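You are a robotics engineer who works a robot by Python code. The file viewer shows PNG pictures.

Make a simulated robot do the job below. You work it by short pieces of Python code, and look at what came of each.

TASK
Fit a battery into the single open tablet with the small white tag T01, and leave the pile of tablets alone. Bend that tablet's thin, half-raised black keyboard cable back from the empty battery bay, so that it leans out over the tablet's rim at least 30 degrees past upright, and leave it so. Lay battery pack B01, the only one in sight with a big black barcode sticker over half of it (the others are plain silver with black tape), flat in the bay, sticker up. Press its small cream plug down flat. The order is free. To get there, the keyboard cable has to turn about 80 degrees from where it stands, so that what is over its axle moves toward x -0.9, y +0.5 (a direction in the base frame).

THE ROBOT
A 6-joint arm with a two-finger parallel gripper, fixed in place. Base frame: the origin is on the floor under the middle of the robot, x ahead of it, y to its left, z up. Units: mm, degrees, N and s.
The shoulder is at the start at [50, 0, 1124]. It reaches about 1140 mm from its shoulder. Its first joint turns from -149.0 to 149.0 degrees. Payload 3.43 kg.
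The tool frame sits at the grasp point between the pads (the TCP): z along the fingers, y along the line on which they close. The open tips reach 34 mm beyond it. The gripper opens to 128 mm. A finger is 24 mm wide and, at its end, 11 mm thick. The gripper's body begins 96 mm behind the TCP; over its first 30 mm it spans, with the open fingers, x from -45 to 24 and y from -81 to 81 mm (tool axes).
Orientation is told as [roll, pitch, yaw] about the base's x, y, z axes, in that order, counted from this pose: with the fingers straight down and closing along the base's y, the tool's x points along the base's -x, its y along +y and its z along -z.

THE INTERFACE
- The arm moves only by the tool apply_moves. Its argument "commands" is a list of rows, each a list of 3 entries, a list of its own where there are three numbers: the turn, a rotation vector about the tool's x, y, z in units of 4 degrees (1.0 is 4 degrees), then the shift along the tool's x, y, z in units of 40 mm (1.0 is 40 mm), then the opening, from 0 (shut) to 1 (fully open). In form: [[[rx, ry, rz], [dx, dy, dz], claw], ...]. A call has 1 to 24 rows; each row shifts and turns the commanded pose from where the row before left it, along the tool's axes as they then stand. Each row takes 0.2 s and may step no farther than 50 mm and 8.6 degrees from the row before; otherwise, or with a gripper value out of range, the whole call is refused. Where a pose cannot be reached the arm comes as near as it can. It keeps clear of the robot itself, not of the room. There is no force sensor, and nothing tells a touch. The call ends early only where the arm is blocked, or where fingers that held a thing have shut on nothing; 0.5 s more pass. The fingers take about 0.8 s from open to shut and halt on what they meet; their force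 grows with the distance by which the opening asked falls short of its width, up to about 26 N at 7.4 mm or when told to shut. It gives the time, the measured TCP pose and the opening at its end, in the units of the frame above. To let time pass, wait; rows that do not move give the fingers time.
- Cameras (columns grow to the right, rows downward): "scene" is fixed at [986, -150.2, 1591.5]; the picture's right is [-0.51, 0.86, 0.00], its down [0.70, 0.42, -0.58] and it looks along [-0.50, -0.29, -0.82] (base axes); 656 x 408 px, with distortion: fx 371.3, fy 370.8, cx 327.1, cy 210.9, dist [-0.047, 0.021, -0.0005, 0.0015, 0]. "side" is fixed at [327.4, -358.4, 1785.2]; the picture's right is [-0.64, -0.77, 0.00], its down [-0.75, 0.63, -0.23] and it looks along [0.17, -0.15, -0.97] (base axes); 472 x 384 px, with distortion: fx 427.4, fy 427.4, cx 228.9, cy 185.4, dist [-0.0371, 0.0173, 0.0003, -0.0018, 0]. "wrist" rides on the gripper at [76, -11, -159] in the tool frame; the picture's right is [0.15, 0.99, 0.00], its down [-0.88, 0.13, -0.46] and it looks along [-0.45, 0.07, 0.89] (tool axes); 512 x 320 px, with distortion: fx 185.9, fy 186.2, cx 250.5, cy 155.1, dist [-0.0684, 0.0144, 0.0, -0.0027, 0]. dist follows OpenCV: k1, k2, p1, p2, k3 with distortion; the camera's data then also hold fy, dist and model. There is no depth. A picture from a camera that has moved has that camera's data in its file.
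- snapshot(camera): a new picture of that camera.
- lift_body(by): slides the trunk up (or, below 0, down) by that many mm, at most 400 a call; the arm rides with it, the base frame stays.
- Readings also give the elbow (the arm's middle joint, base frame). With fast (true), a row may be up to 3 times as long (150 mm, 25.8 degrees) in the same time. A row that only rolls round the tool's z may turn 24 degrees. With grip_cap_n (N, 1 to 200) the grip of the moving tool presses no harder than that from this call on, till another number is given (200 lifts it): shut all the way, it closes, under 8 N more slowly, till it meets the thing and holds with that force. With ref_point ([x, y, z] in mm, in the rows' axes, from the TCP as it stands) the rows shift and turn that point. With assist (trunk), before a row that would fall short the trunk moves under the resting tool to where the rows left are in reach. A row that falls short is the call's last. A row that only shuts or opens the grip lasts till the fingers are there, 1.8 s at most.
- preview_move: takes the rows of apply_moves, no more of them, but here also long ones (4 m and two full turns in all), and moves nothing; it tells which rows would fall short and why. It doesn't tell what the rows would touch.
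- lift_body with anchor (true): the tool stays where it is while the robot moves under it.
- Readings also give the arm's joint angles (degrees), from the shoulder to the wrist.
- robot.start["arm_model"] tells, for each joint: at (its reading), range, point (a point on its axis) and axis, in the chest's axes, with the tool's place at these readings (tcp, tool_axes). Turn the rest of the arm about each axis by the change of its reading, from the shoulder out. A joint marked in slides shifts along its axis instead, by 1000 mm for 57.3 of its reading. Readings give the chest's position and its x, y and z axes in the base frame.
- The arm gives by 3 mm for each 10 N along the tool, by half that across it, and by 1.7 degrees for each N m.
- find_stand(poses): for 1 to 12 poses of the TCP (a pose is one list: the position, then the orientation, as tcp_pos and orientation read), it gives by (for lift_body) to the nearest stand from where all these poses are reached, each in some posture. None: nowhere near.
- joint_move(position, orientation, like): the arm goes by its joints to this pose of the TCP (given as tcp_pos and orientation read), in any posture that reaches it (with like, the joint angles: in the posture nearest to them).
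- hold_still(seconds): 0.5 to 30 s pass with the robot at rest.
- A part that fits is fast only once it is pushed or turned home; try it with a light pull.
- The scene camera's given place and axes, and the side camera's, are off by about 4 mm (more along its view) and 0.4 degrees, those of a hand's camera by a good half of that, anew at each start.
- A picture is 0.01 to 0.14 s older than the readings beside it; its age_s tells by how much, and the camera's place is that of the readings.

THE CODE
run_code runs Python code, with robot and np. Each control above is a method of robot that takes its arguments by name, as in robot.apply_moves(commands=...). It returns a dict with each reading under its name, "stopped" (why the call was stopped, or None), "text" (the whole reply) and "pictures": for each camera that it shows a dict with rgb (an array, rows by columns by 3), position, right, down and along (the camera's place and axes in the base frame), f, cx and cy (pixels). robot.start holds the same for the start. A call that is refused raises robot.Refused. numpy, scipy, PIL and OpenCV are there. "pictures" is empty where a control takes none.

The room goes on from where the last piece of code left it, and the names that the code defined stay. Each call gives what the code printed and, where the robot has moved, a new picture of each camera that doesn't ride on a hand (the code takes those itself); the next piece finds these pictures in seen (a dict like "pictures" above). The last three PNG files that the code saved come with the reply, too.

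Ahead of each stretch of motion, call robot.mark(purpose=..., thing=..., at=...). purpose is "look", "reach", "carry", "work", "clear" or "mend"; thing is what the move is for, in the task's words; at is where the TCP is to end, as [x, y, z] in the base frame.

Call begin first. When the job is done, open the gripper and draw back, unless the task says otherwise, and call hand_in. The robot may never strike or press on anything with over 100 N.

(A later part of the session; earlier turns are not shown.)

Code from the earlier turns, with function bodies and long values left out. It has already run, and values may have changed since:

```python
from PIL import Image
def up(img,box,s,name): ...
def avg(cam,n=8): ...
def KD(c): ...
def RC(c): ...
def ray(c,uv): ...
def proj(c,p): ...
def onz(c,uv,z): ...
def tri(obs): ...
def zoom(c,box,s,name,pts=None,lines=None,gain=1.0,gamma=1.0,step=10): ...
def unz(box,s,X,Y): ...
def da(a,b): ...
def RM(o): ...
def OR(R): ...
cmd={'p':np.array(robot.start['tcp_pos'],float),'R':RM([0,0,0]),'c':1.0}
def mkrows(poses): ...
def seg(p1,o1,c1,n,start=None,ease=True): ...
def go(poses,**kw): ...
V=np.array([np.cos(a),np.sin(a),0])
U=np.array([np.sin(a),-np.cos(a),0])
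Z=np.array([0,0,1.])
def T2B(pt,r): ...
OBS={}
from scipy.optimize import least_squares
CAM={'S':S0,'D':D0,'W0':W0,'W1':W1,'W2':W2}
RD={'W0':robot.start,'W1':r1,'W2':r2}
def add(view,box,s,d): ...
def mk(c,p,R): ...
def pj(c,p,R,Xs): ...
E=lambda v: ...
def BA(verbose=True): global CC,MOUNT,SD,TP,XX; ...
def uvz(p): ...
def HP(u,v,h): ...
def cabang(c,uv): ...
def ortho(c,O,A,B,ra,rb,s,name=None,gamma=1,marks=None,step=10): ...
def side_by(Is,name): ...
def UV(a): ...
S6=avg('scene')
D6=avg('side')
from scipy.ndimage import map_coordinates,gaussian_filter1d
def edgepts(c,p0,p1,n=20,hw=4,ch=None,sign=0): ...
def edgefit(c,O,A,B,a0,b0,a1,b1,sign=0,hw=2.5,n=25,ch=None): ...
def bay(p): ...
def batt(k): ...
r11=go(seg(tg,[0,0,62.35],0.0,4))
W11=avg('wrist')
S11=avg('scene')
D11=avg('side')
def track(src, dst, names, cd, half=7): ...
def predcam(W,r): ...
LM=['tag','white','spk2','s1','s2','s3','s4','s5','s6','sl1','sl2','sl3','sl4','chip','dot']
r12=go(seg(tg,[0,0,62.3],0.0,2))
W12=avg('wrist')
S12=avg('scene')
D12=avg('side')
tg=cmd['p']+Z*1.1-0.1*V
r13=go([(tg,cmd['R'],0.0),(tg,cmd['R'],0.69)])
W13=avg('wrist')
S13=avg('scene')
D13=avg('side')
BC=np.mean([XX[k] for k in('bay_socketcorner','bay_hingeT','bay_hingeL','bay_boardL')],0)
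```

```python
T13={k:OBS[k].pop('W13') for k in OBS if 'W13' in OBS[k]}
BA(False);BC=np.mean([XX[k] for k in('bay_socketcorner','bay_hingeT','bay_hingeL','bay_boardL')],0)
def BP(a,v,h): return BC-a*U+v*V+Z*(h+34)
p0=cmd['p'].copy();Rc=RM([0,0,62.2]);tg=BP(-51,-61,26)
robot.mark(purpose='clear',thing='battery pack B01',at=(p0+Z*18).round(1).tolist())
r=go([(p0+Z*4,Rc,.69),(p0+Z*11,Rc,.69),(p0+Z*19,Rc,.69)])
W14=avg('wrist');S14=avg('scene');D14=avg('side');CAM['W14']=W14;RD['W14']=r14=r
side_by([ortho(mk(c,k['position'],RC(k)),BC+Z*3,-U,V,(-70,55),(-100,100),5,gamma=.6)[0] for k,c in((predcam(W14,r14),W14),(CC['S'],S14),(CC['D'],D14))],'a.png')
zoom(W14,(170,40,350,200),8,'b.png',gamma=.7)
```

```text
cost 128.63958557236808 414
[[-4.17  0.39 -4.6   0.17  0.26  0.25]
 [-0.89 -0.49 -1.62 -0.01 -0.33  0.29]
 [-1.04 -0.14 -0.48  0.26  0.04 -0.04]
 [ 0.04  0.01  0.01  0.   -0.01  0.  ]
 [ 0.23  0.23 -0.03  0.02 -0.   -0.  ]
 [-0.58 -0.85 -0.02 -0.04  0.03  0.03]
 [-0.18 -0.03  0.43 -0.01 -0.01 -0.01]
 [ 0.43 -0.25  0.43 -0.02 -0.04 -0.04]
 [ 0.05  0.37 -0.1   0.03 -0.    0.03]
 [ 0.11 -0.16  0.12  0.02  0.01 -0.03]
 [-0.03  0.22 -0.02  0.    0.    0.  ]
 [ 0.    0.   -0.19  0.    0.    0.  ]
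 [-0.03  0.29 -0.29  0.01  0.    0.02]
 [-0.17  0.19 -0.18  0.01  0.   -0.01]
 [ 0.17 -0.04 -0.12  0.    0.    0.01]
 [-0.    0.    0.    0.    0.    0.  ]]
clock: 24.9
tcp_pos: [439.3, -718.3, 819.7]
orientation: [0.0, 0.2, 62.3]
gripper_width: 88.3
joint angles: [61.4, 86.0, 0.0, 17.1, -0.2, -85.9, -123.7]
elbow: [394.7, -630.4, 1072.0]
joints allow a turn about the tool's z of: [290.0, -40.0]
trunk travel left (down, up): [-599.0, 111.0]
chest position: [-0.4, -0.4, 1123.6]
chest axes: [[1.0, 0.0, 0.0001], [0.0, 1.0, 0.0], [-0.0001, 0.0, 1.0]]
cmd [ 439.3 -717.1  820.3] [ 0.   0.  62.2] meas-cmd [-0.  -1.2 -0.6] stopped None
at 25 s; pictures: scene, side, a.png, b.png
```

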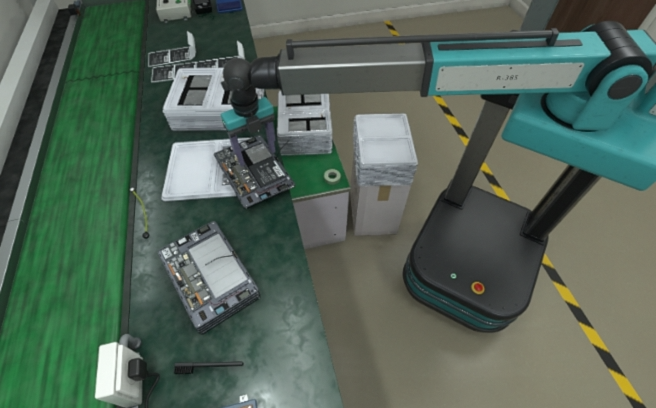

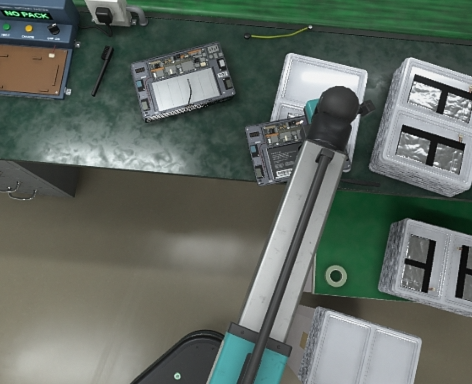

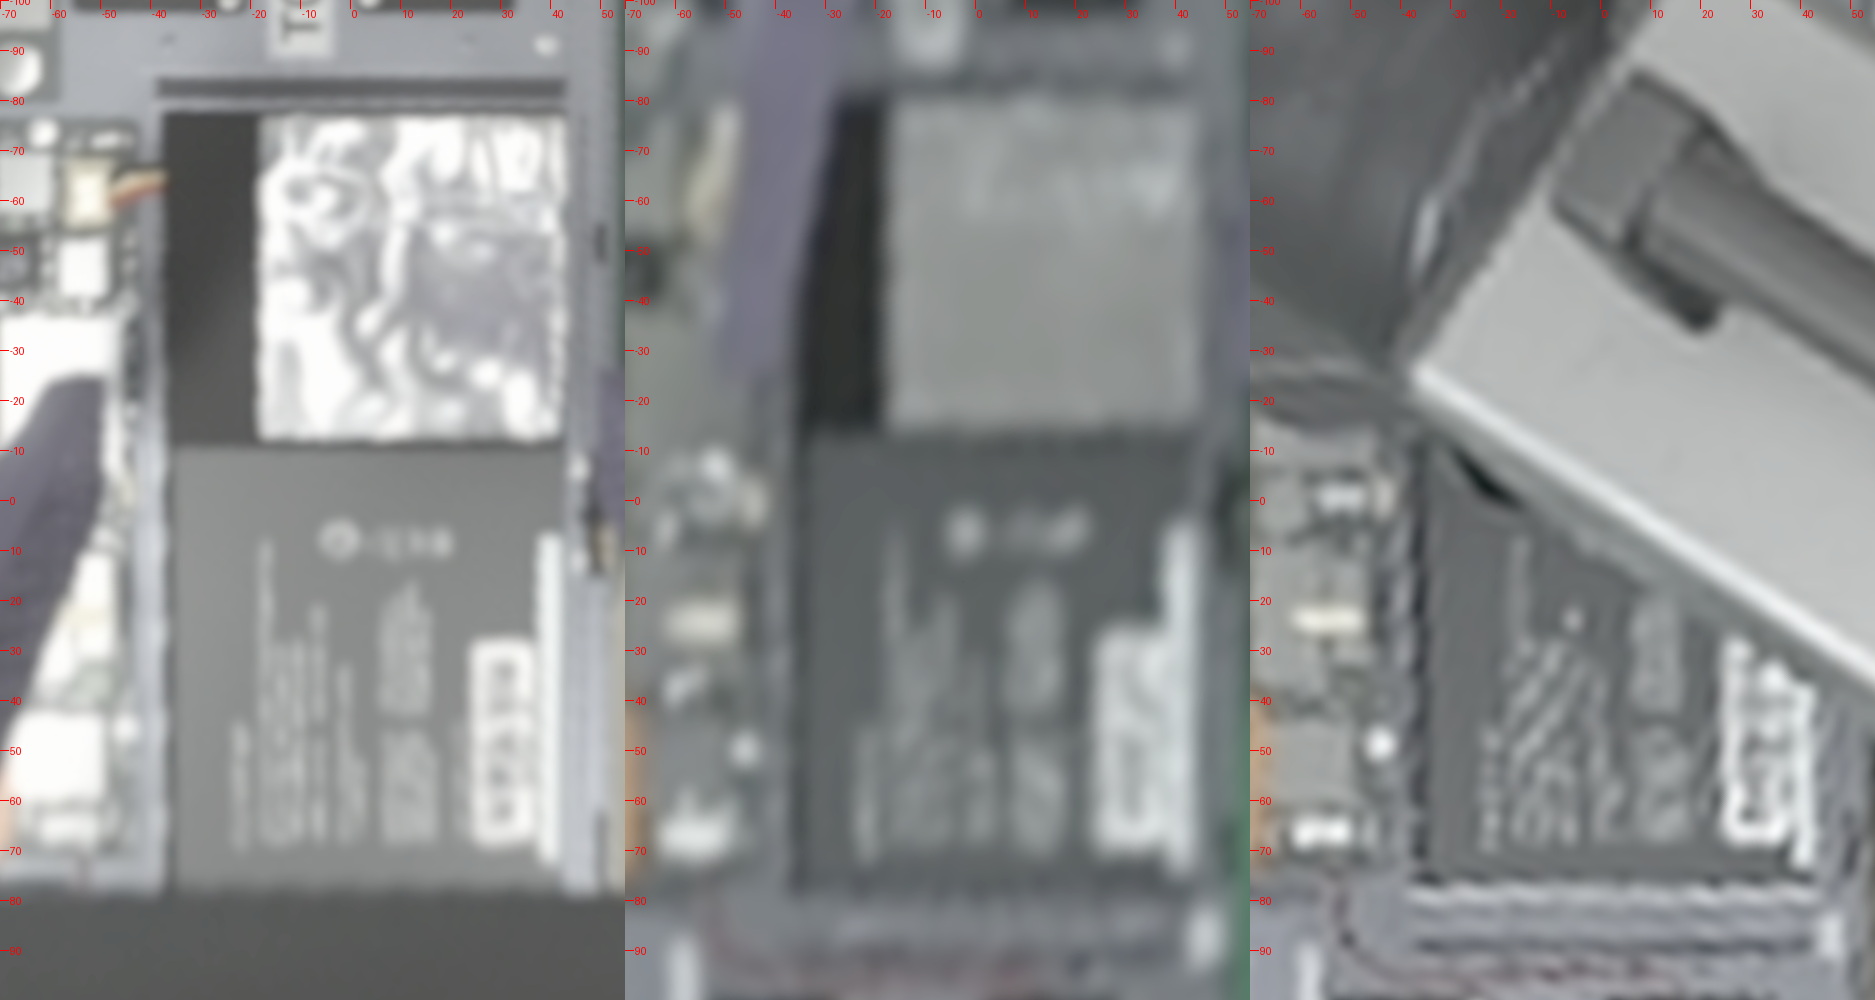

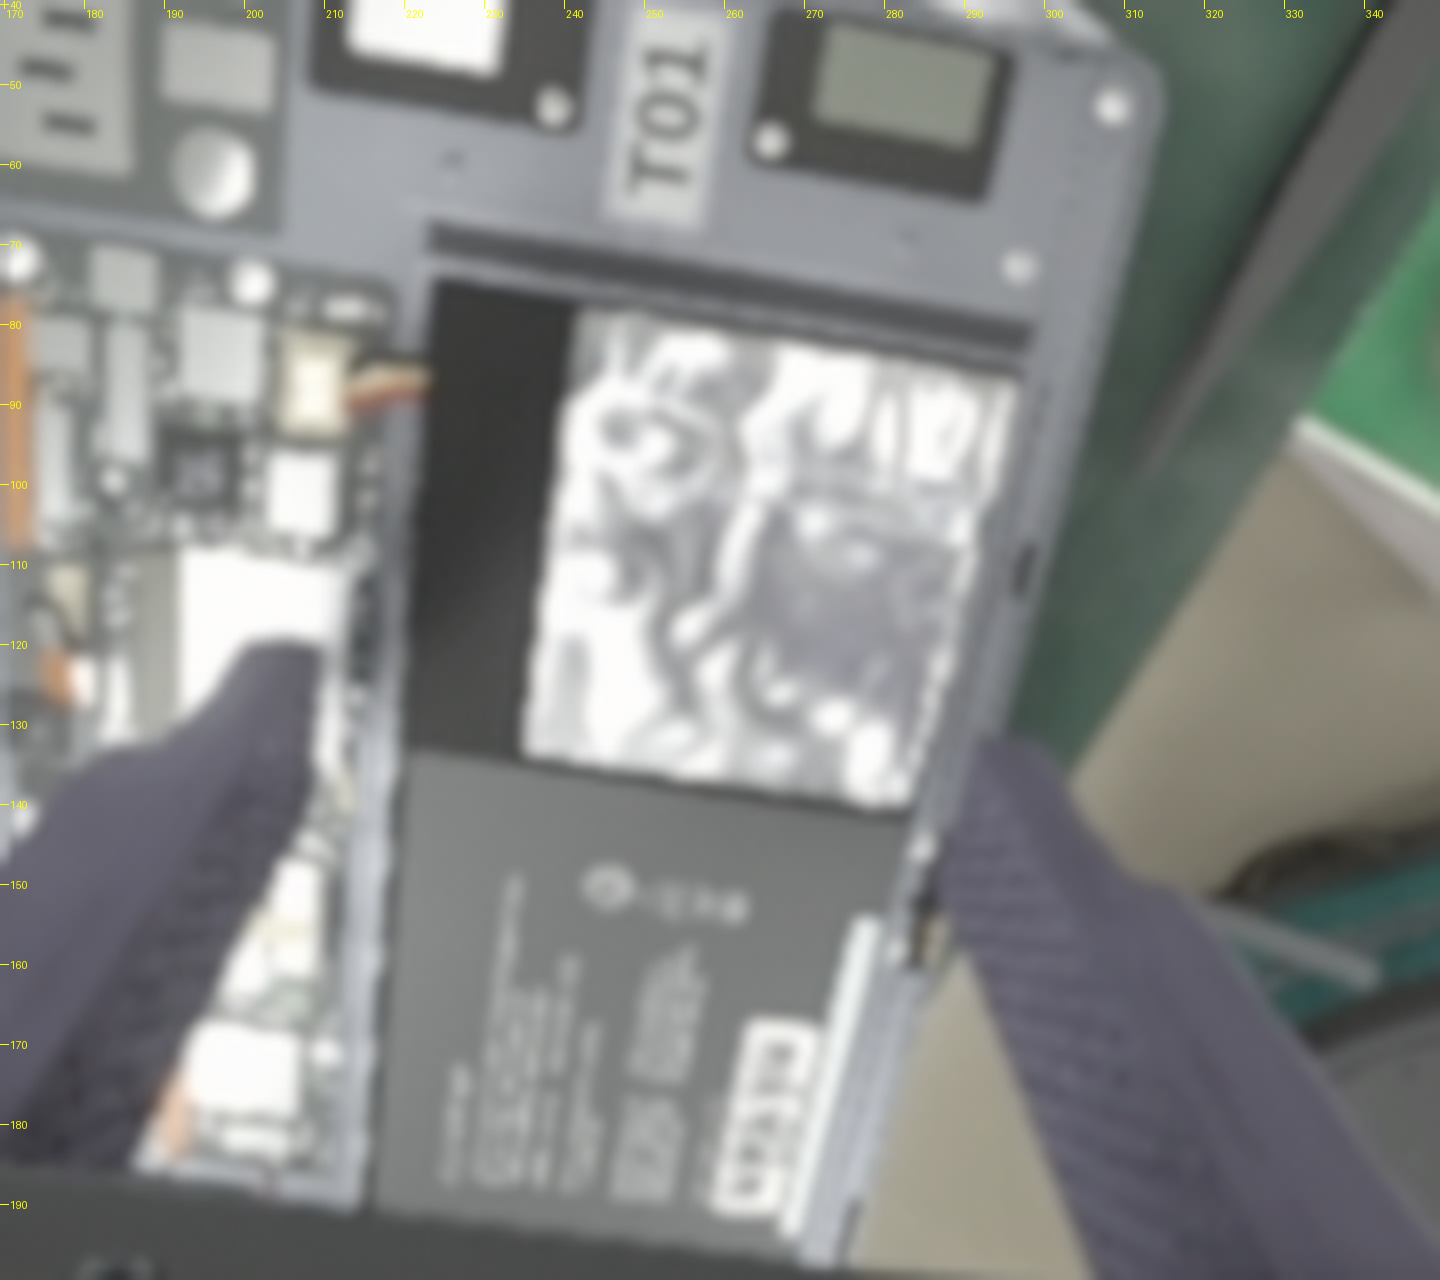

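```python
from scipy.ndimage import gaussian_filter
def hmatch(c1,c2,a0,a1,v0,v1,b1=1.3,b2=0.0,zs=np.arange(-3,14,.1),da=0):
    ga,gb=np.meshgrid(np.arange(a0,a1,.5),np.arange(v0,v1,.5));out=[]
    g1=c1['rgb'].astype(float).mean(2);g2=c2['rgb'].astype(float).mean(2)
    from scipy.ndimage import spline_filter
    g1=spline_filter(gaussian_filter(g1,b1) if b1 else g1);g2=spline_filter(gaussian_filter(g2,b2) if b2 else g2)
    for z in zs:
        Q=BC-ga.reshape(-1,1)*U+gb.reshape(-1,1)*V+Z*z
        u1=pj(c1,c1['position'],RC(c1),Q);u2=pj(c2,c2['position'],RC(c2),Q)
        x=map_coordinates(g1,[u1[:,1],u1[:,0]],order=3,prefilter=False);y=map_coordinates(g2,[u2[:,1],u2[:,0]],order=3,prefilter=False)
        out.append(np.corrcoef(x,y)[0,1])
    i=np.argmax(out);return round(float(zs[i]),1),round(float(out[i]),2)
def fx(c,k): return mk(c,CC[k]['position'],RC(CC[k]))
patches={'logo':(-12,20,-3,16),'midedgeL':(-15,5,-16,-4),'midedgeR':(15,32,-16,-4),'bar':(28,39,0,18),'labT':(17,37,20,36),'labB':(17,38,58,76),'textB':(-30,14,56,75),'topL':(-12,5,-83,-73),'topR':(18,36,-83,-73),'tag':(-22,-3,-96,-84),'s4':(31,43,-97,-85),'spk2':(5,36,-104,-92)}
for nm,(w,s,o) in {'held':(CC['W12'],fx(S12,'S'),0),'13':(predcam(W13,{'tcp_pos':[438.8,-717.6,803],'orientation':r13['orientation']}),fx(S13,'S'),2.7),'free':(predcam(W14,r14),fx(S14,'S'),2.7)}.items():
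    print(nm,{k:hmatch(w,s,p[0]+o,p[1]+o,p[2],p[3]) for k,p in patches.items()})
print('floor lines',[hmatch(CC['D'],CC['S'],-30,30,v-5,v+5,b1=.5,zs=np.arange(-6,8,.1)) for v in(-67,41,68)])
for nm,(d,s,o) in {'held':(D12,S12,0),'free':(D14,S14,2.7)}.items():
    print(nm,{k:hmatch(fx(d,'D'),fx(s,'S'),patches[k][0]+o,patches[k][1]+o,patches[k][2],73,b1=.7) for k in('labB','textB')})
```

```text
held {'logo': (6.9, 0.96), 'midedgeL': (5.9, 0.98), 'midedgeR': (6.1, 0.82), 'bar': (6.7, 0.99), 'labT': (6.9, 0.99), 'labB': (1.9, 0.94), 'textB': (2.0, 0.91), 'topL': (5.9, 0.89), 'topR': (6.1, 0.82), 'tag': (3.1, 0.88), 's4': (1.1, 0.92), 'spk2': (2.5, 0.97)}
13 {'logo': (4.5, 0.95), 'midedgeL': (4.4, 0.98), 'midedgeR': (3.9, 0.95), 'bar': (4.3, 0.99), 'labT': (3.9, 0.99), 'labB': (-0.5, 0.94), 'textB': (-0.3, 0.9), 'topL': (5.1, 0.9), 'topR': (5.5, 0.96), 'tag': (3.2, 0.88), 's4': (3.1, 0.91), 'spk2': (2.4, 0.95)}
free {'logo': (4.2, 0.91), 'midedgeL': (4.2, 0.97), 'midedgeR': (3.9, 0.92), 'bar': (4.3, 0.98), 'labT': (4.0, 0.99), 'labB': (2.5, 0.98), 'textB': (2.2, 0.91), 'topL': (5.2, 0.93), 'topR': (5.2, 0.95), 'tag': (3.0, 0.88), 's4': (2.6, 0.84), 'spk2': (2.3, 0.97)}
floor lines [(-5.2, 0.75), (-4.5, 0.07), (0.9, 0.02)]
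held {'labB': (6.2, 0.98), 'textB': (5.9, 0.89)}
free {'labB': (2.6, 0.98), 'textB': (2.2, 0.9)}
at 25 s; pictures: none, as the robot has not moved
```

```python
robot.mark(purpose='mend',thing='battery pack B01',at=BP(-14,-54,4.7).round(1).tolist())
poses=seg(BP(-14,-58,17),[0,0,62.2],0.0,6)
poses=[(p,R,0.0) for p,R,c in poses]
poses+=[(BP(-14,-58,h),Rc,0.0) for h in(13,10,7.5,5.8,4.7)]
r15=go(poses)
W15=avg('wrist');S15=avg('scene');D15=avg('side')
print(bay(r15['tcp_pos']))
side_by([ortho(mk(c,k['position'],RC(k)),BC+Z*3,-U,V,(-70,55),(-100,100),5,gamma=.6)[0] for k,c in((predcam(W15,r15),W15),(CC['S'],S15),(CC['D'],D15))],'a.png')
zoom(W15,(170,50,350,210),8,'b.png',gamma=.7)
```

```text
clock: 27.7
tcp_pos: [434.5, -757.4, 807.1]
orientation: [-0.2, 0.2, 62.3]
gripper_width: 4.4
joint angles: [63.1, 85.2, 0.0, 19.0, 0.0, -84.8, -125.4]
elbow: [387.3, -670.1, 1063.0]
joints allow a turn about the tool's z of: [290.0, -40.0]
trunk travel left (down, up): [-599.0, 111.0]
chest position: [-0.6, -0.0, 1123.6]
chest axes: [[1.0, 0.0, 0.0003], [0.0, 1.0, -0.0004], [-0.0003, 0.0004, 1.0]]
cmd [ 433.4 -757.9  802.9] [ 0.   0.  62.2] meas-cmd [1.1 0.5 4.2] stopped None
[-14.7  -57.08  42.86]
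at 28 s; pictures: scene, side, a.png, b.png
```

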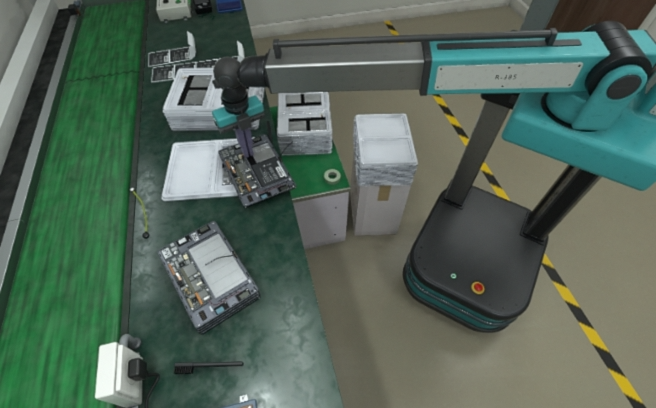

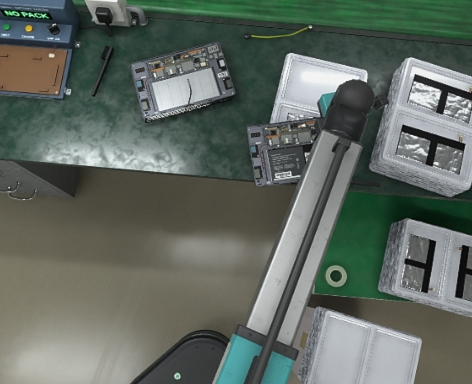

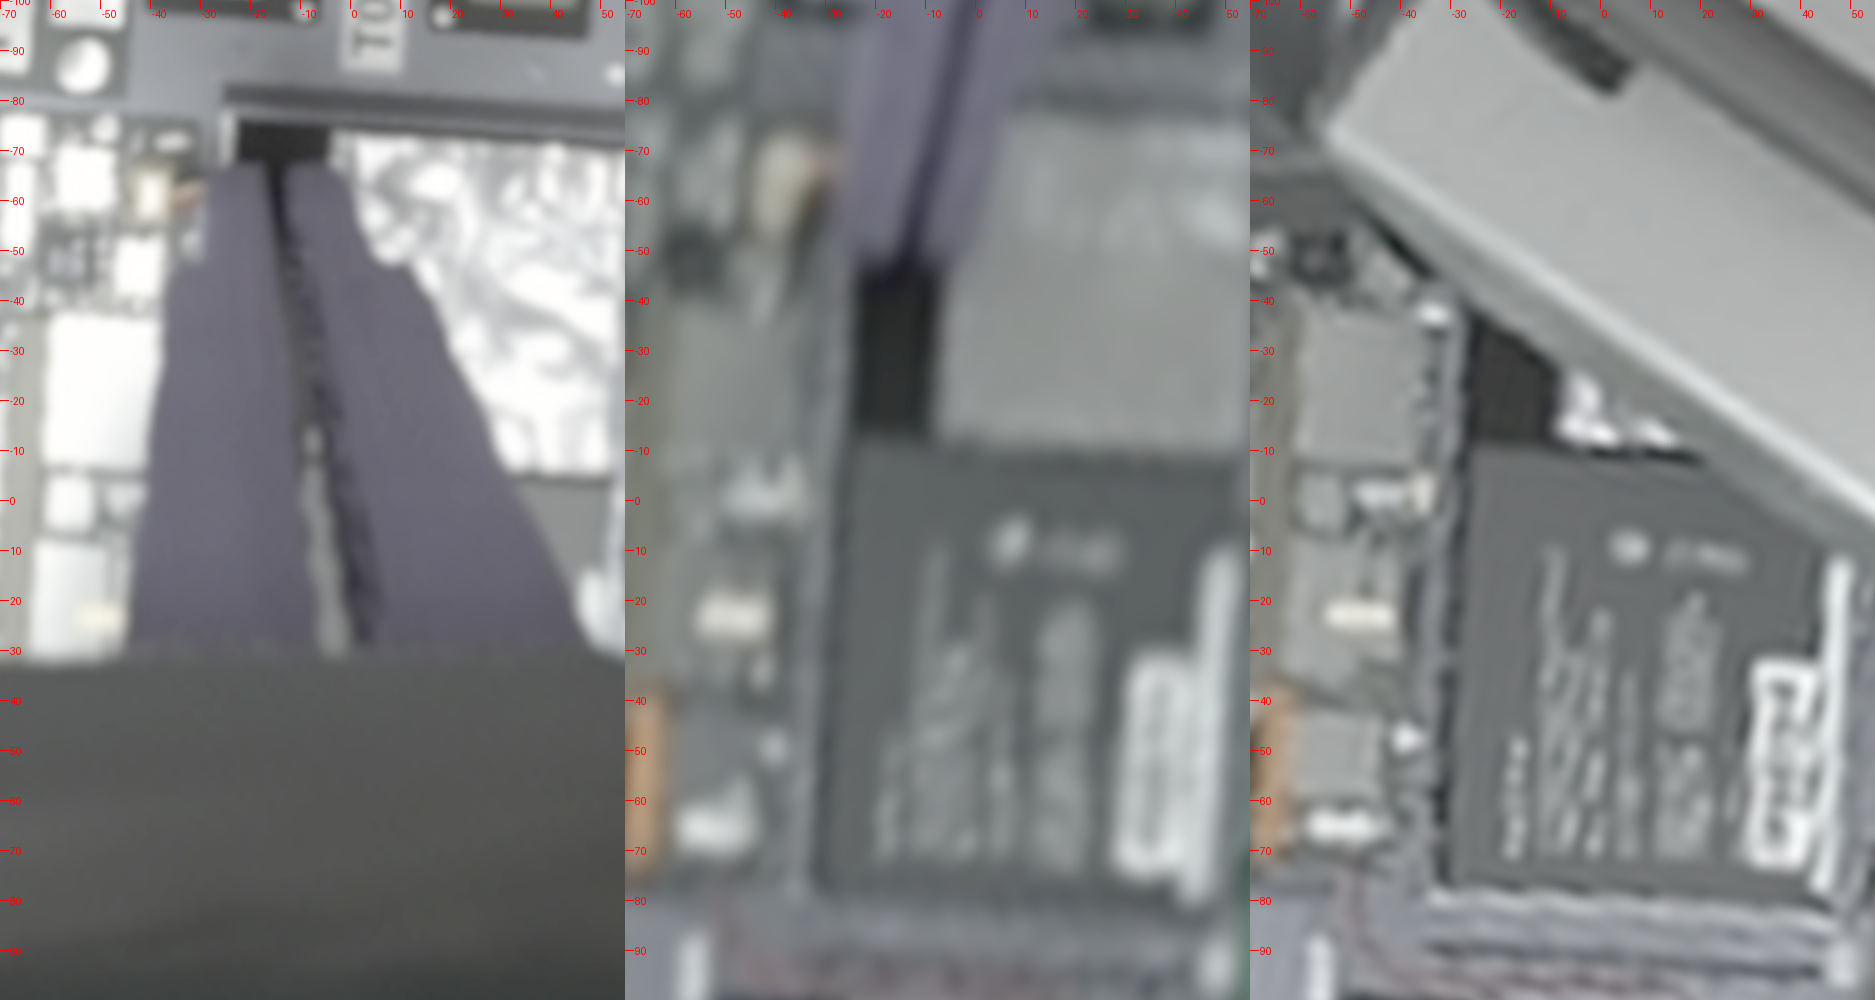

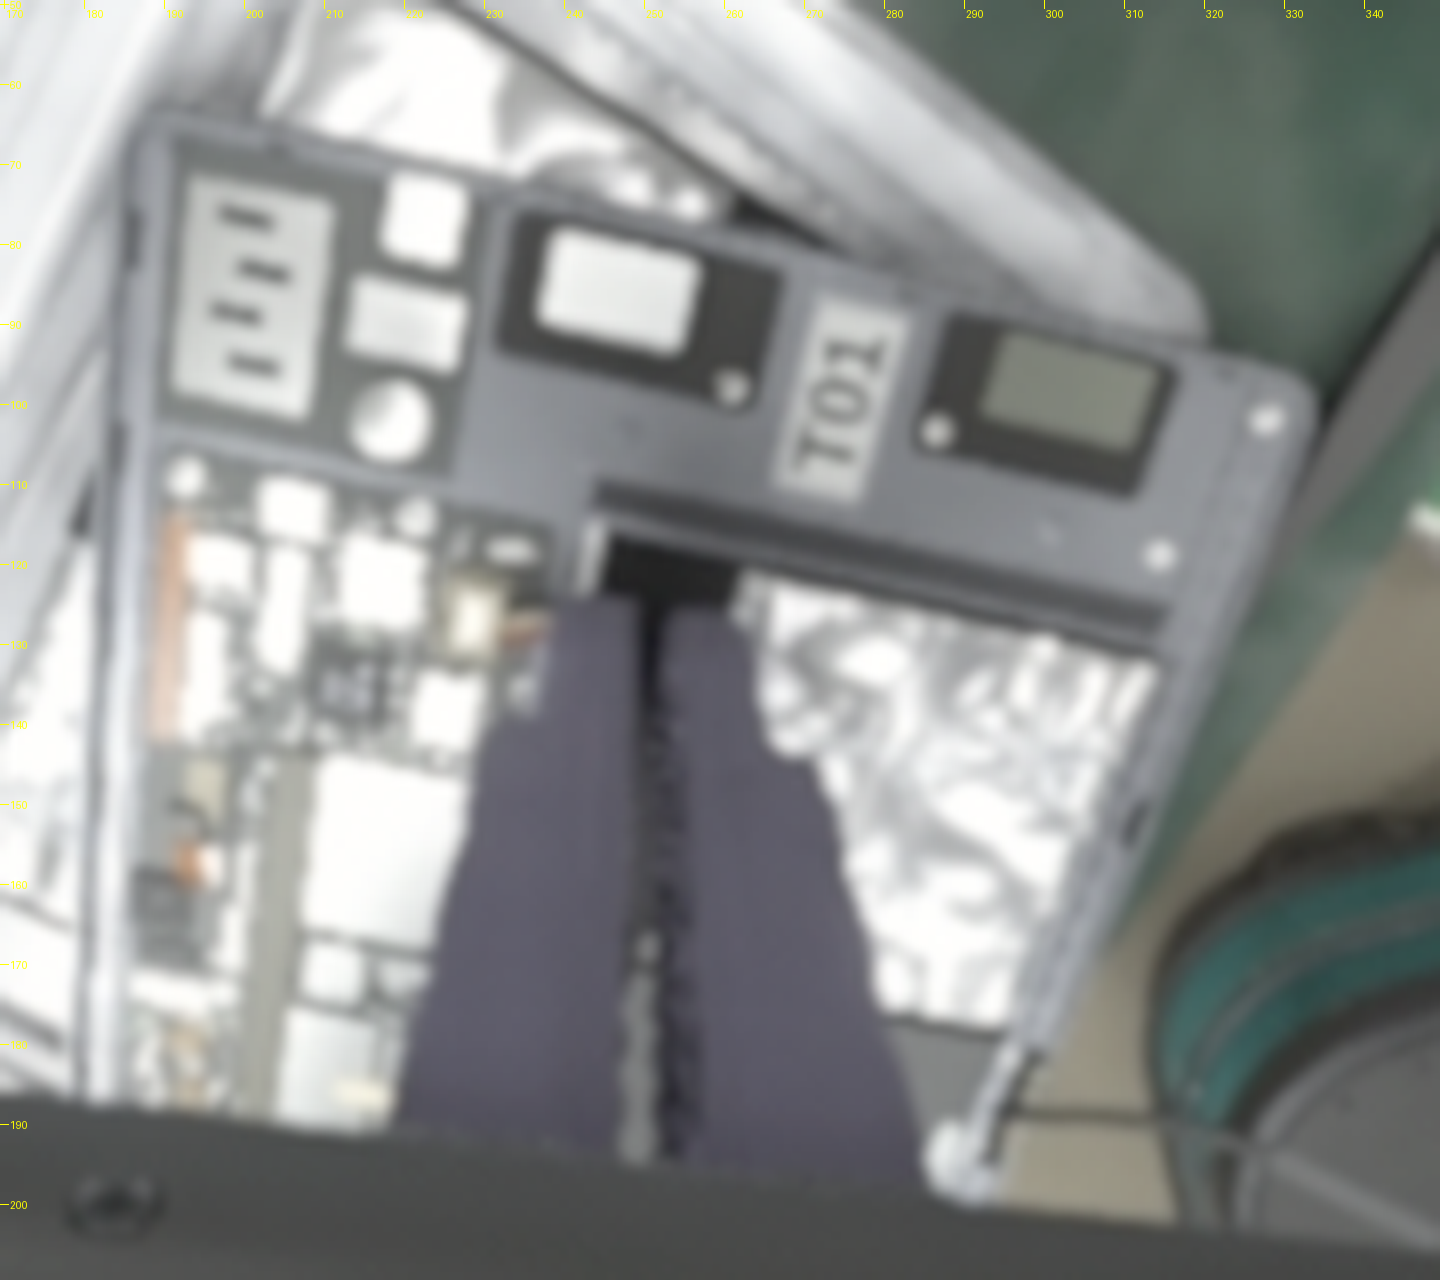

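```python
side_by([ortho(fx(c,'D'),BC-Z*2,-U,V,(-260,90),(-270,150),2.6,step=20)[0] for c in(D6,D15)],'a.png')
side_by([ortho(fx(c,'S'),BC-Z*2,-U,V,(-260,90),(-270,150),2.6,step=20)[0] for c in(S6,S15)],'b.png')
side_by([ortho(c,BC-Z*2,-U,V,(-260,90),(-270,150),2.6,step=20,gamma=1.6)[0] for c in(CC['W2'],predcam(W15,r15))],'c.png')
W=robot.snapshot(camera='wrist');print({k:v for k,v in W.items() if k!='pictures'})
```

```text
{'stopped': None, 'text': 'taken', 'taken': ''}
at 28 s; pictures: a.png, b.png, c.png
```

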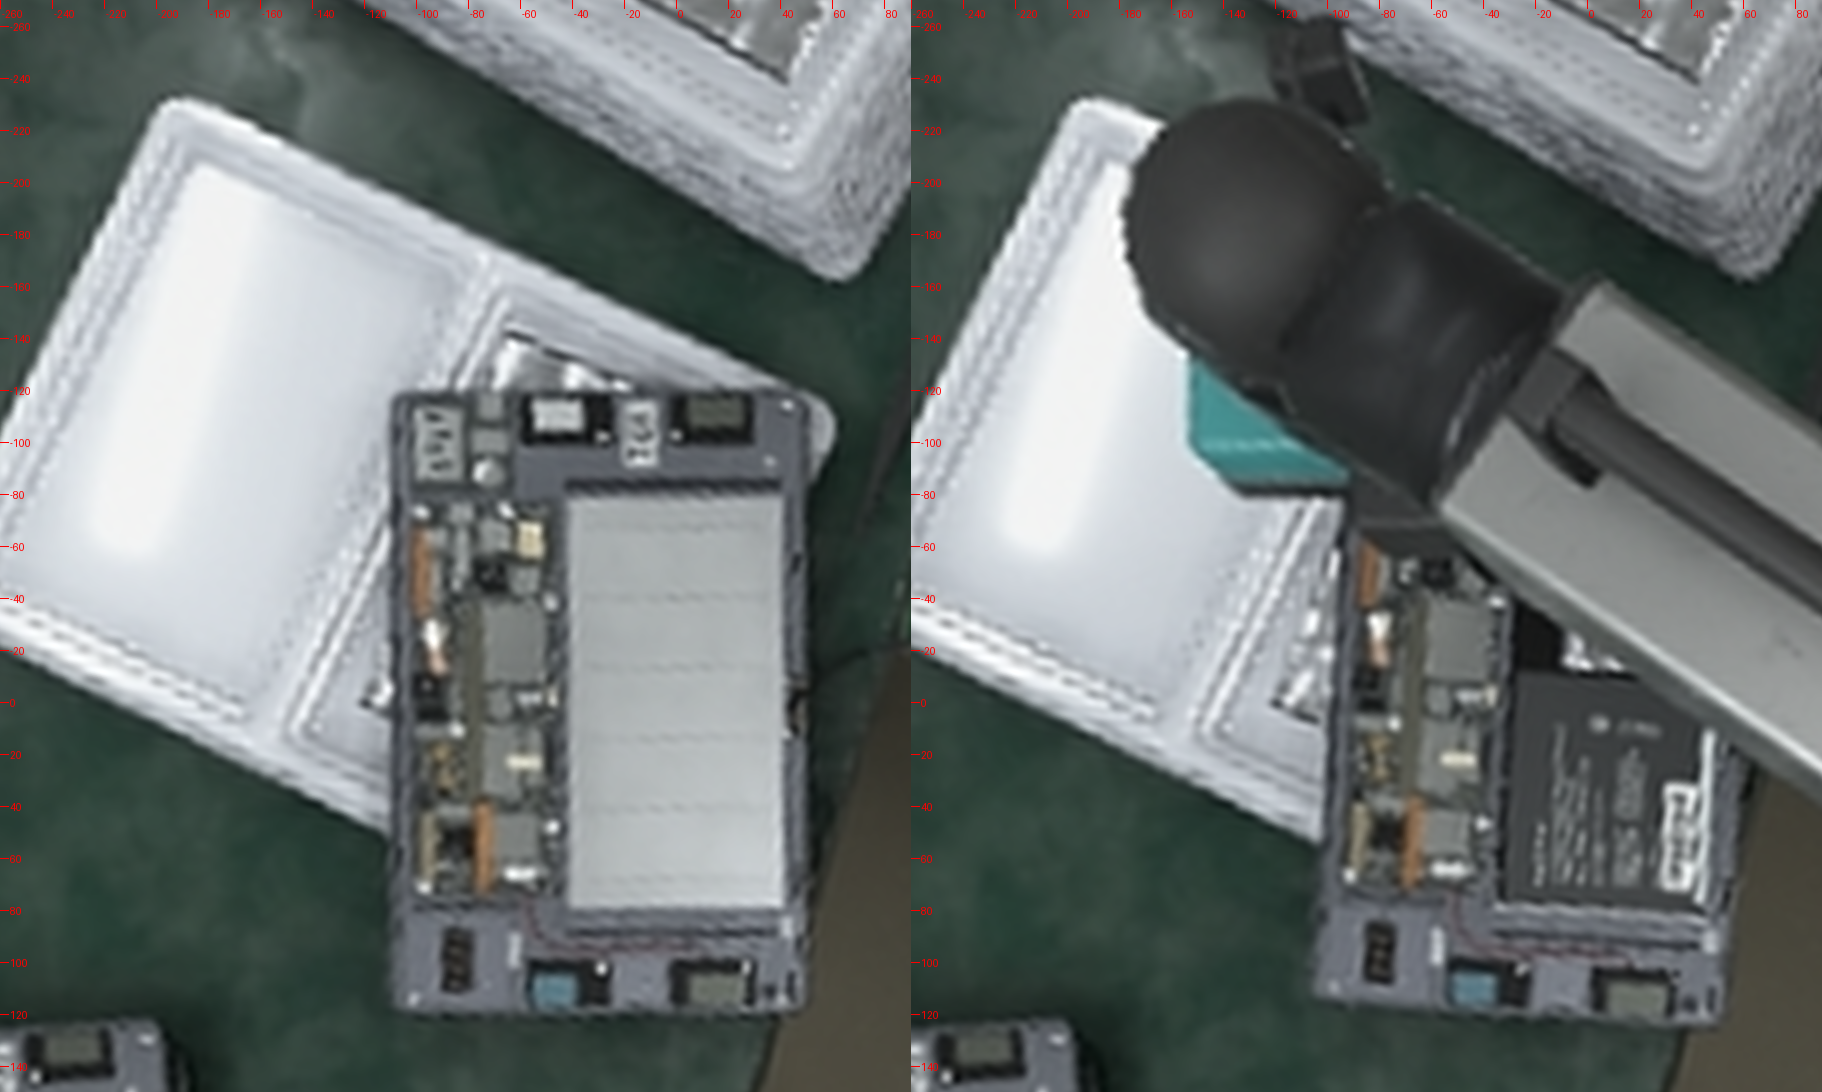

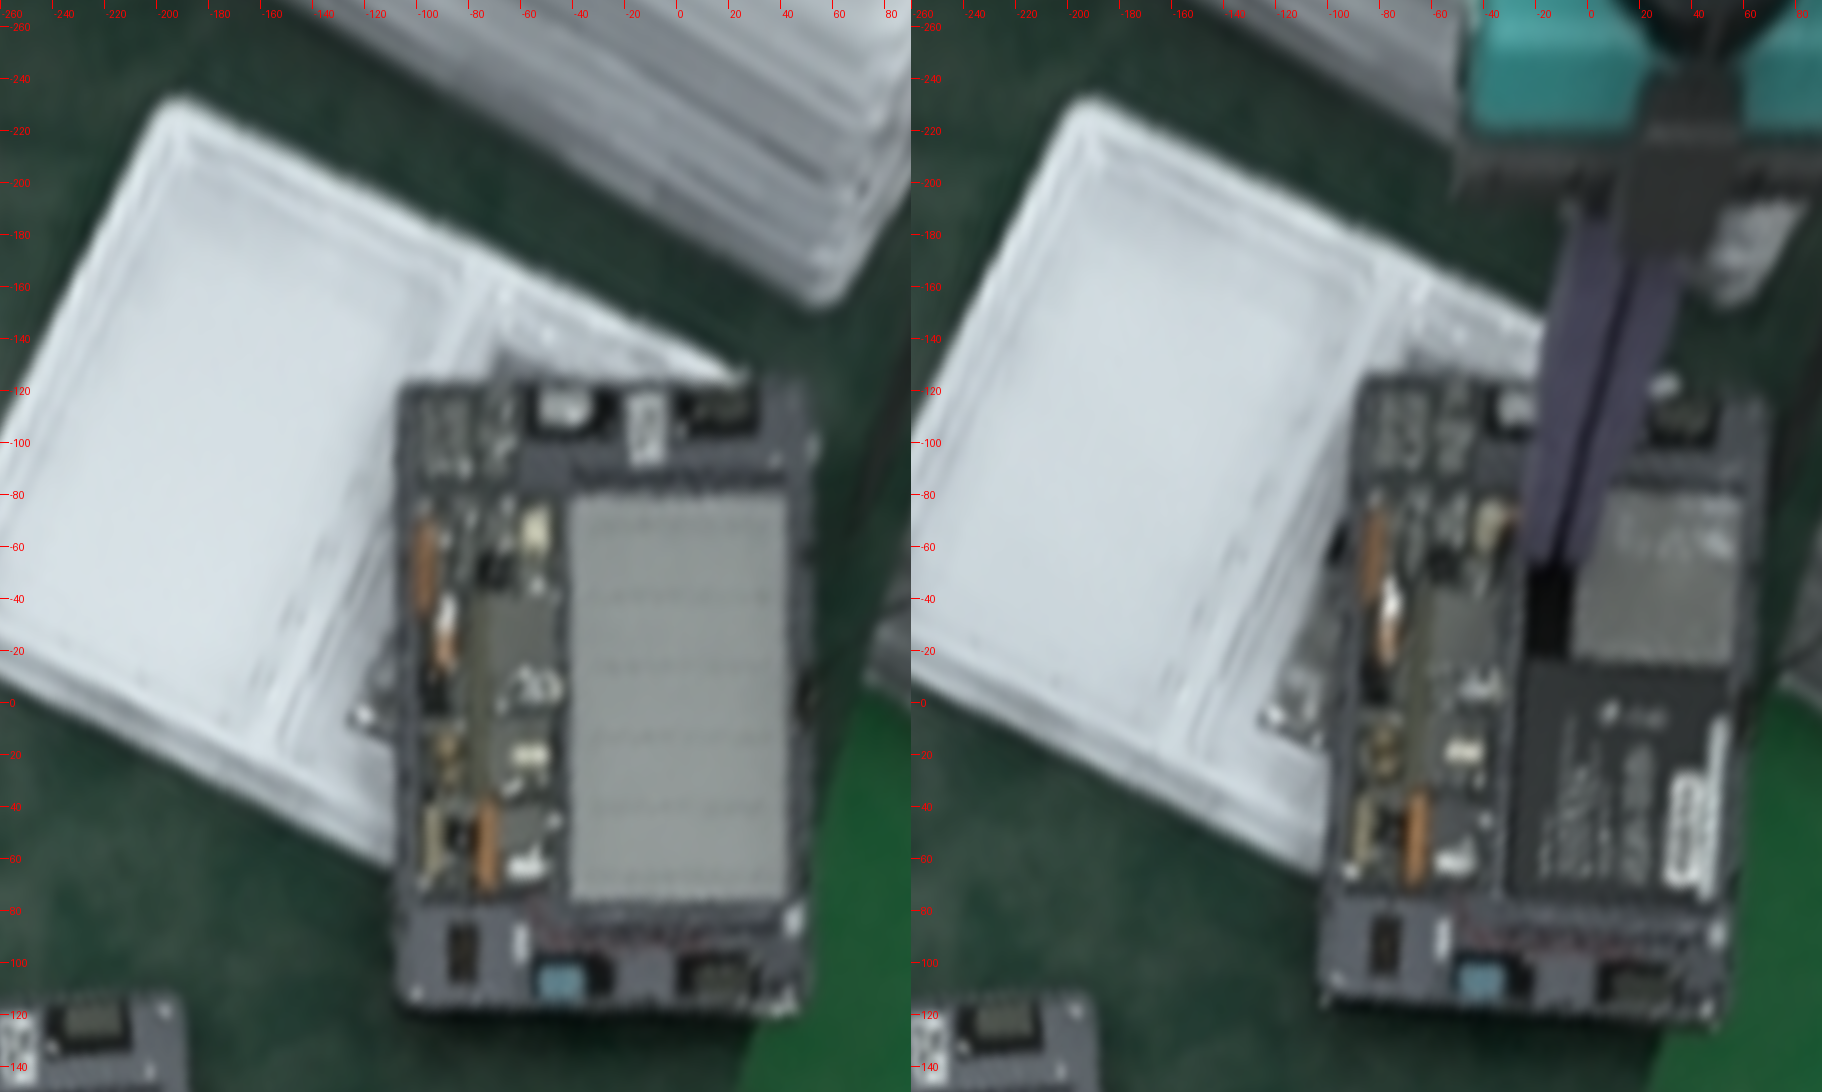

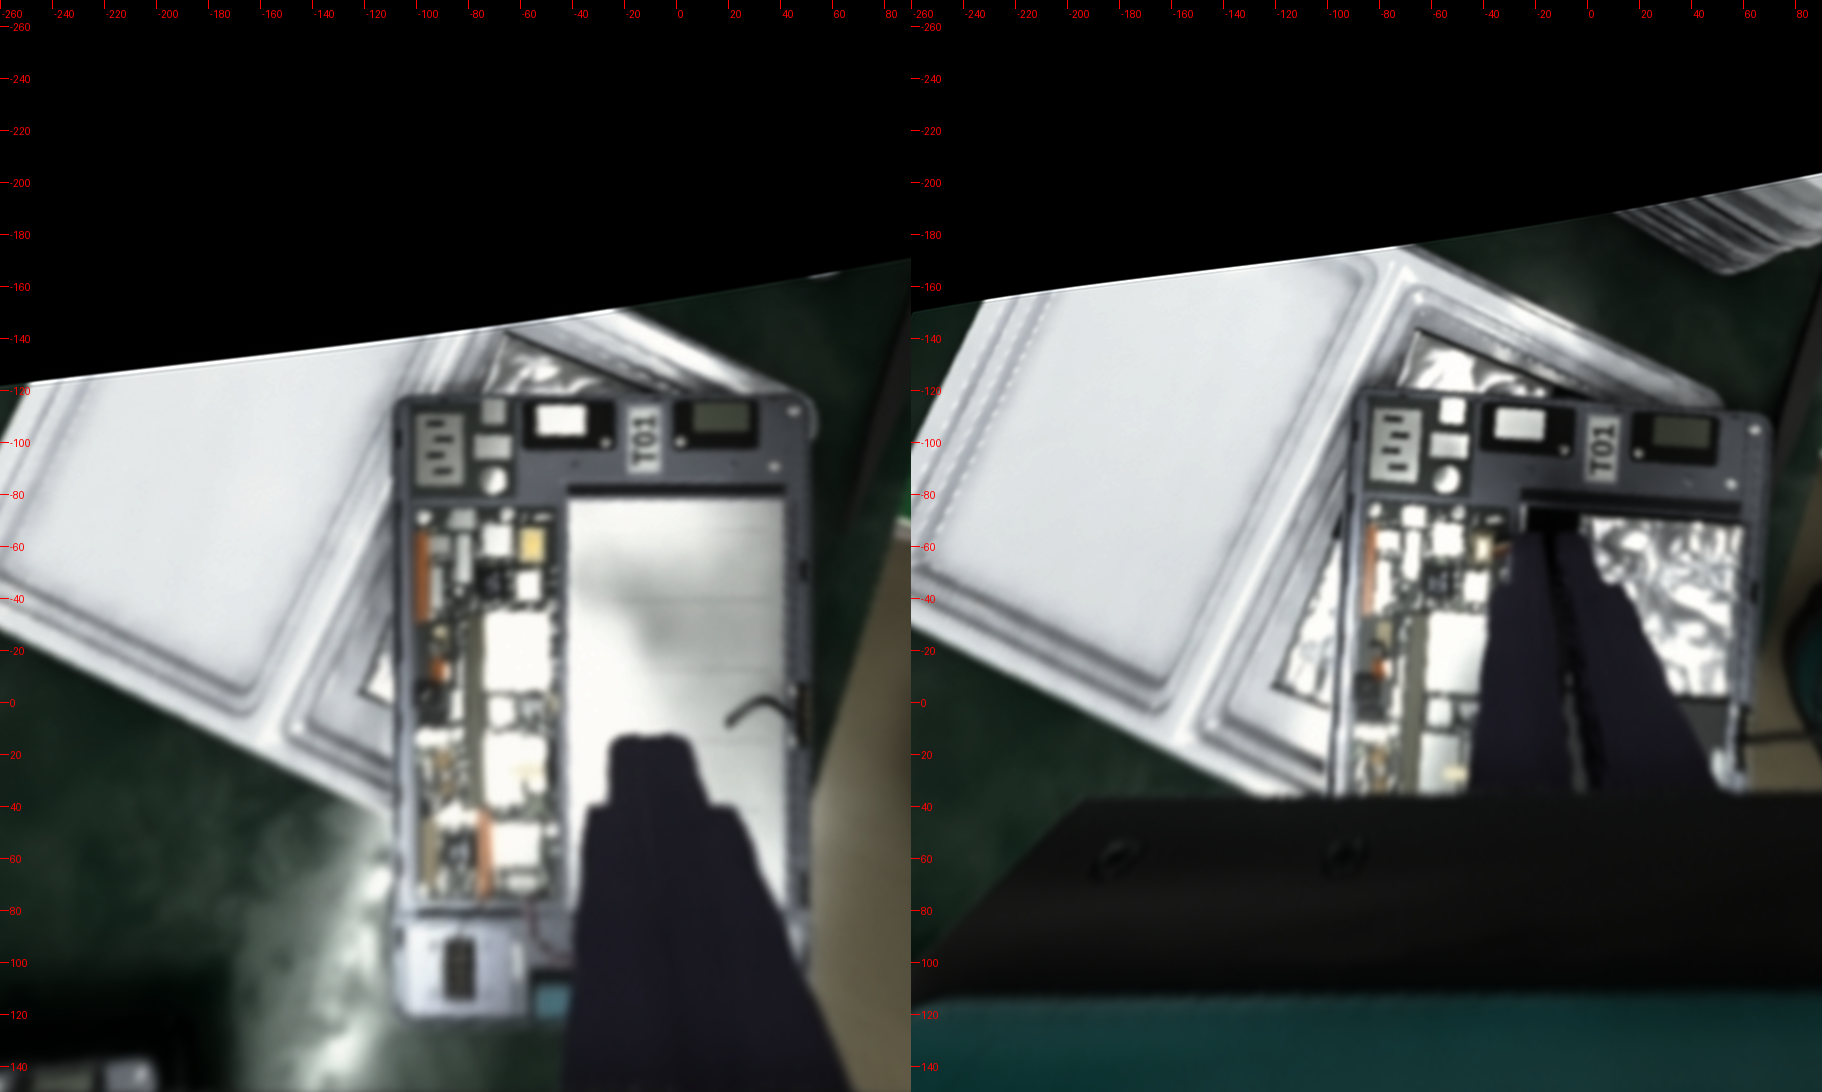

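```python
W15b=avg('wrist');S15b=avg('scene');D15b=avg('side')
zoom(W15b,(210,95,330,175),12,'b.png',gamma=.7)
BC0,U0,V0=BC.copy(),U.copy(),V.copy()
LOC={k:np.array([-(XX[k]-BC0)@U0,(XX[k]-BC0)@V0,(XX[k]-BC0)[2]]) for k in XX}
def setframe(x):
    global BC,U,V,FR
    FR=np.array(x,float);BC=BC0-x[0]*U0+x[1]*V0;U,V=UV(62+x[2])
def LW(q): return BC-q[0]*U+q[1]*V+q[2]*Z
def register(c,x0,names=('tag','s1','s2','s4','s3','s5','s6','sl1','sl2','sl3','sl4','white','spk2','notch')):
    from scipy.ndimage import spline_filter
    src=CC['W10'];g=np.arange(-6,6.01,1.);ga,gb=np.meshgrid(g,g);PT=[]
    for k in names:
        sc=2 if k in('white','spk2','tag') else (0.7 if k in('s3','notch') else 1)
        PT.append(LOC[k]+np.c_[ga.ravel()*sc,gb.ravel()*(1.3 if sc==2 else sc),0*ga.ravel()])
    x=np.array(list(x0),float)
    for bl in(2.5,.7):
        gs=spline_filter(gaussian_filter(src['rgb'].astype(float).mean(2),bl));gd=spline_filter(gaussian_filter(c['rgb'].astype(float).mean(2),bl))
        def samp(gi,cam,L,B,U_,V_):
            u=pj(cam,cam['position'],RC(cam),B-L[:,:1]*U_+L[:,1:2]*V_+L[:,2:]*Z);a=map_coordinates(gi,[u[:,1],u[:,0]],order=3,prefilter=False);return (a-a.mean())/(a.std()+1e-6)
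        ref=[samp(gs,src,L,BC0,U0,V0) for L in PT]
        def f(x):
            B=BC0-x[0]*U0+x[1]*V0;U_,V_=UV(62+x[2]);return np.concatenate([samp(gd,c,L,B,U_,V_)-a for L,a in zip(PT,ref)])
        s=least_squares(f,x,loss='soft_l1',f_scale=.4);x=s.x
    print('frame',x.round(2),'rms',np.sqrt(np.mean(s.fun**2)).round(2));return x
c15=predcam(W15b,r15);setframe(register(c15,[11,3,-3.3]))
print({k:hmatch(c15,fx(S15b,'S'),*p) for k,p in patches.items() if k in('topR','s4','spk2','midedgeR')})
print({k:hmatch(fx(D15b,'D'),fx(S15b,'S'),patches[k][0],patches[k][1],patches[k][2],min(73,patches[k][3]),b1=.7) for k in('logo','labT','labB','textB')})
print('tcp',bay(r15['tcp_pos']))
I2=ortho(c15,BC+Z*4,-U,V,(-70,55),(-100,-40),12,gamma=.6)[0]
FR15=FR.copy()
c14=predcam(W14,r14);setframe(register(c14,[2.7,0,0]));I1=ortho(c14,BC+Z*4,-U,V,(-70,55),(-100,-40),12,gamma=.6)[0];setframe(FR15)
Wd=Image.new('RGB',(I1.width,I1.height*2));Wd.paste(I1,(0,0));Wd.paste(I2,(0,I1.height));Wd.save('a.png')
```

```text
frame [10.82  3.04 -3.83] rms 0.33
{'midedgeR': (5.4, 0.88), 'topR': (6.2, 0.92), 's4': (2.3, 0.86), 'spk2': (2.9, 0.98)}
{'logo': (4.8, 0.96), 'labT': (3.4, 0.98), 'labB': (1.3, 0.98), 'textB': (2.1, 0.91)}
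tcp [-29.48 -58.28  42.86]
frame [ 2.53 -0.45 -0.12] rms 0.2
at 28 s; pictures: b.png, a.png
```

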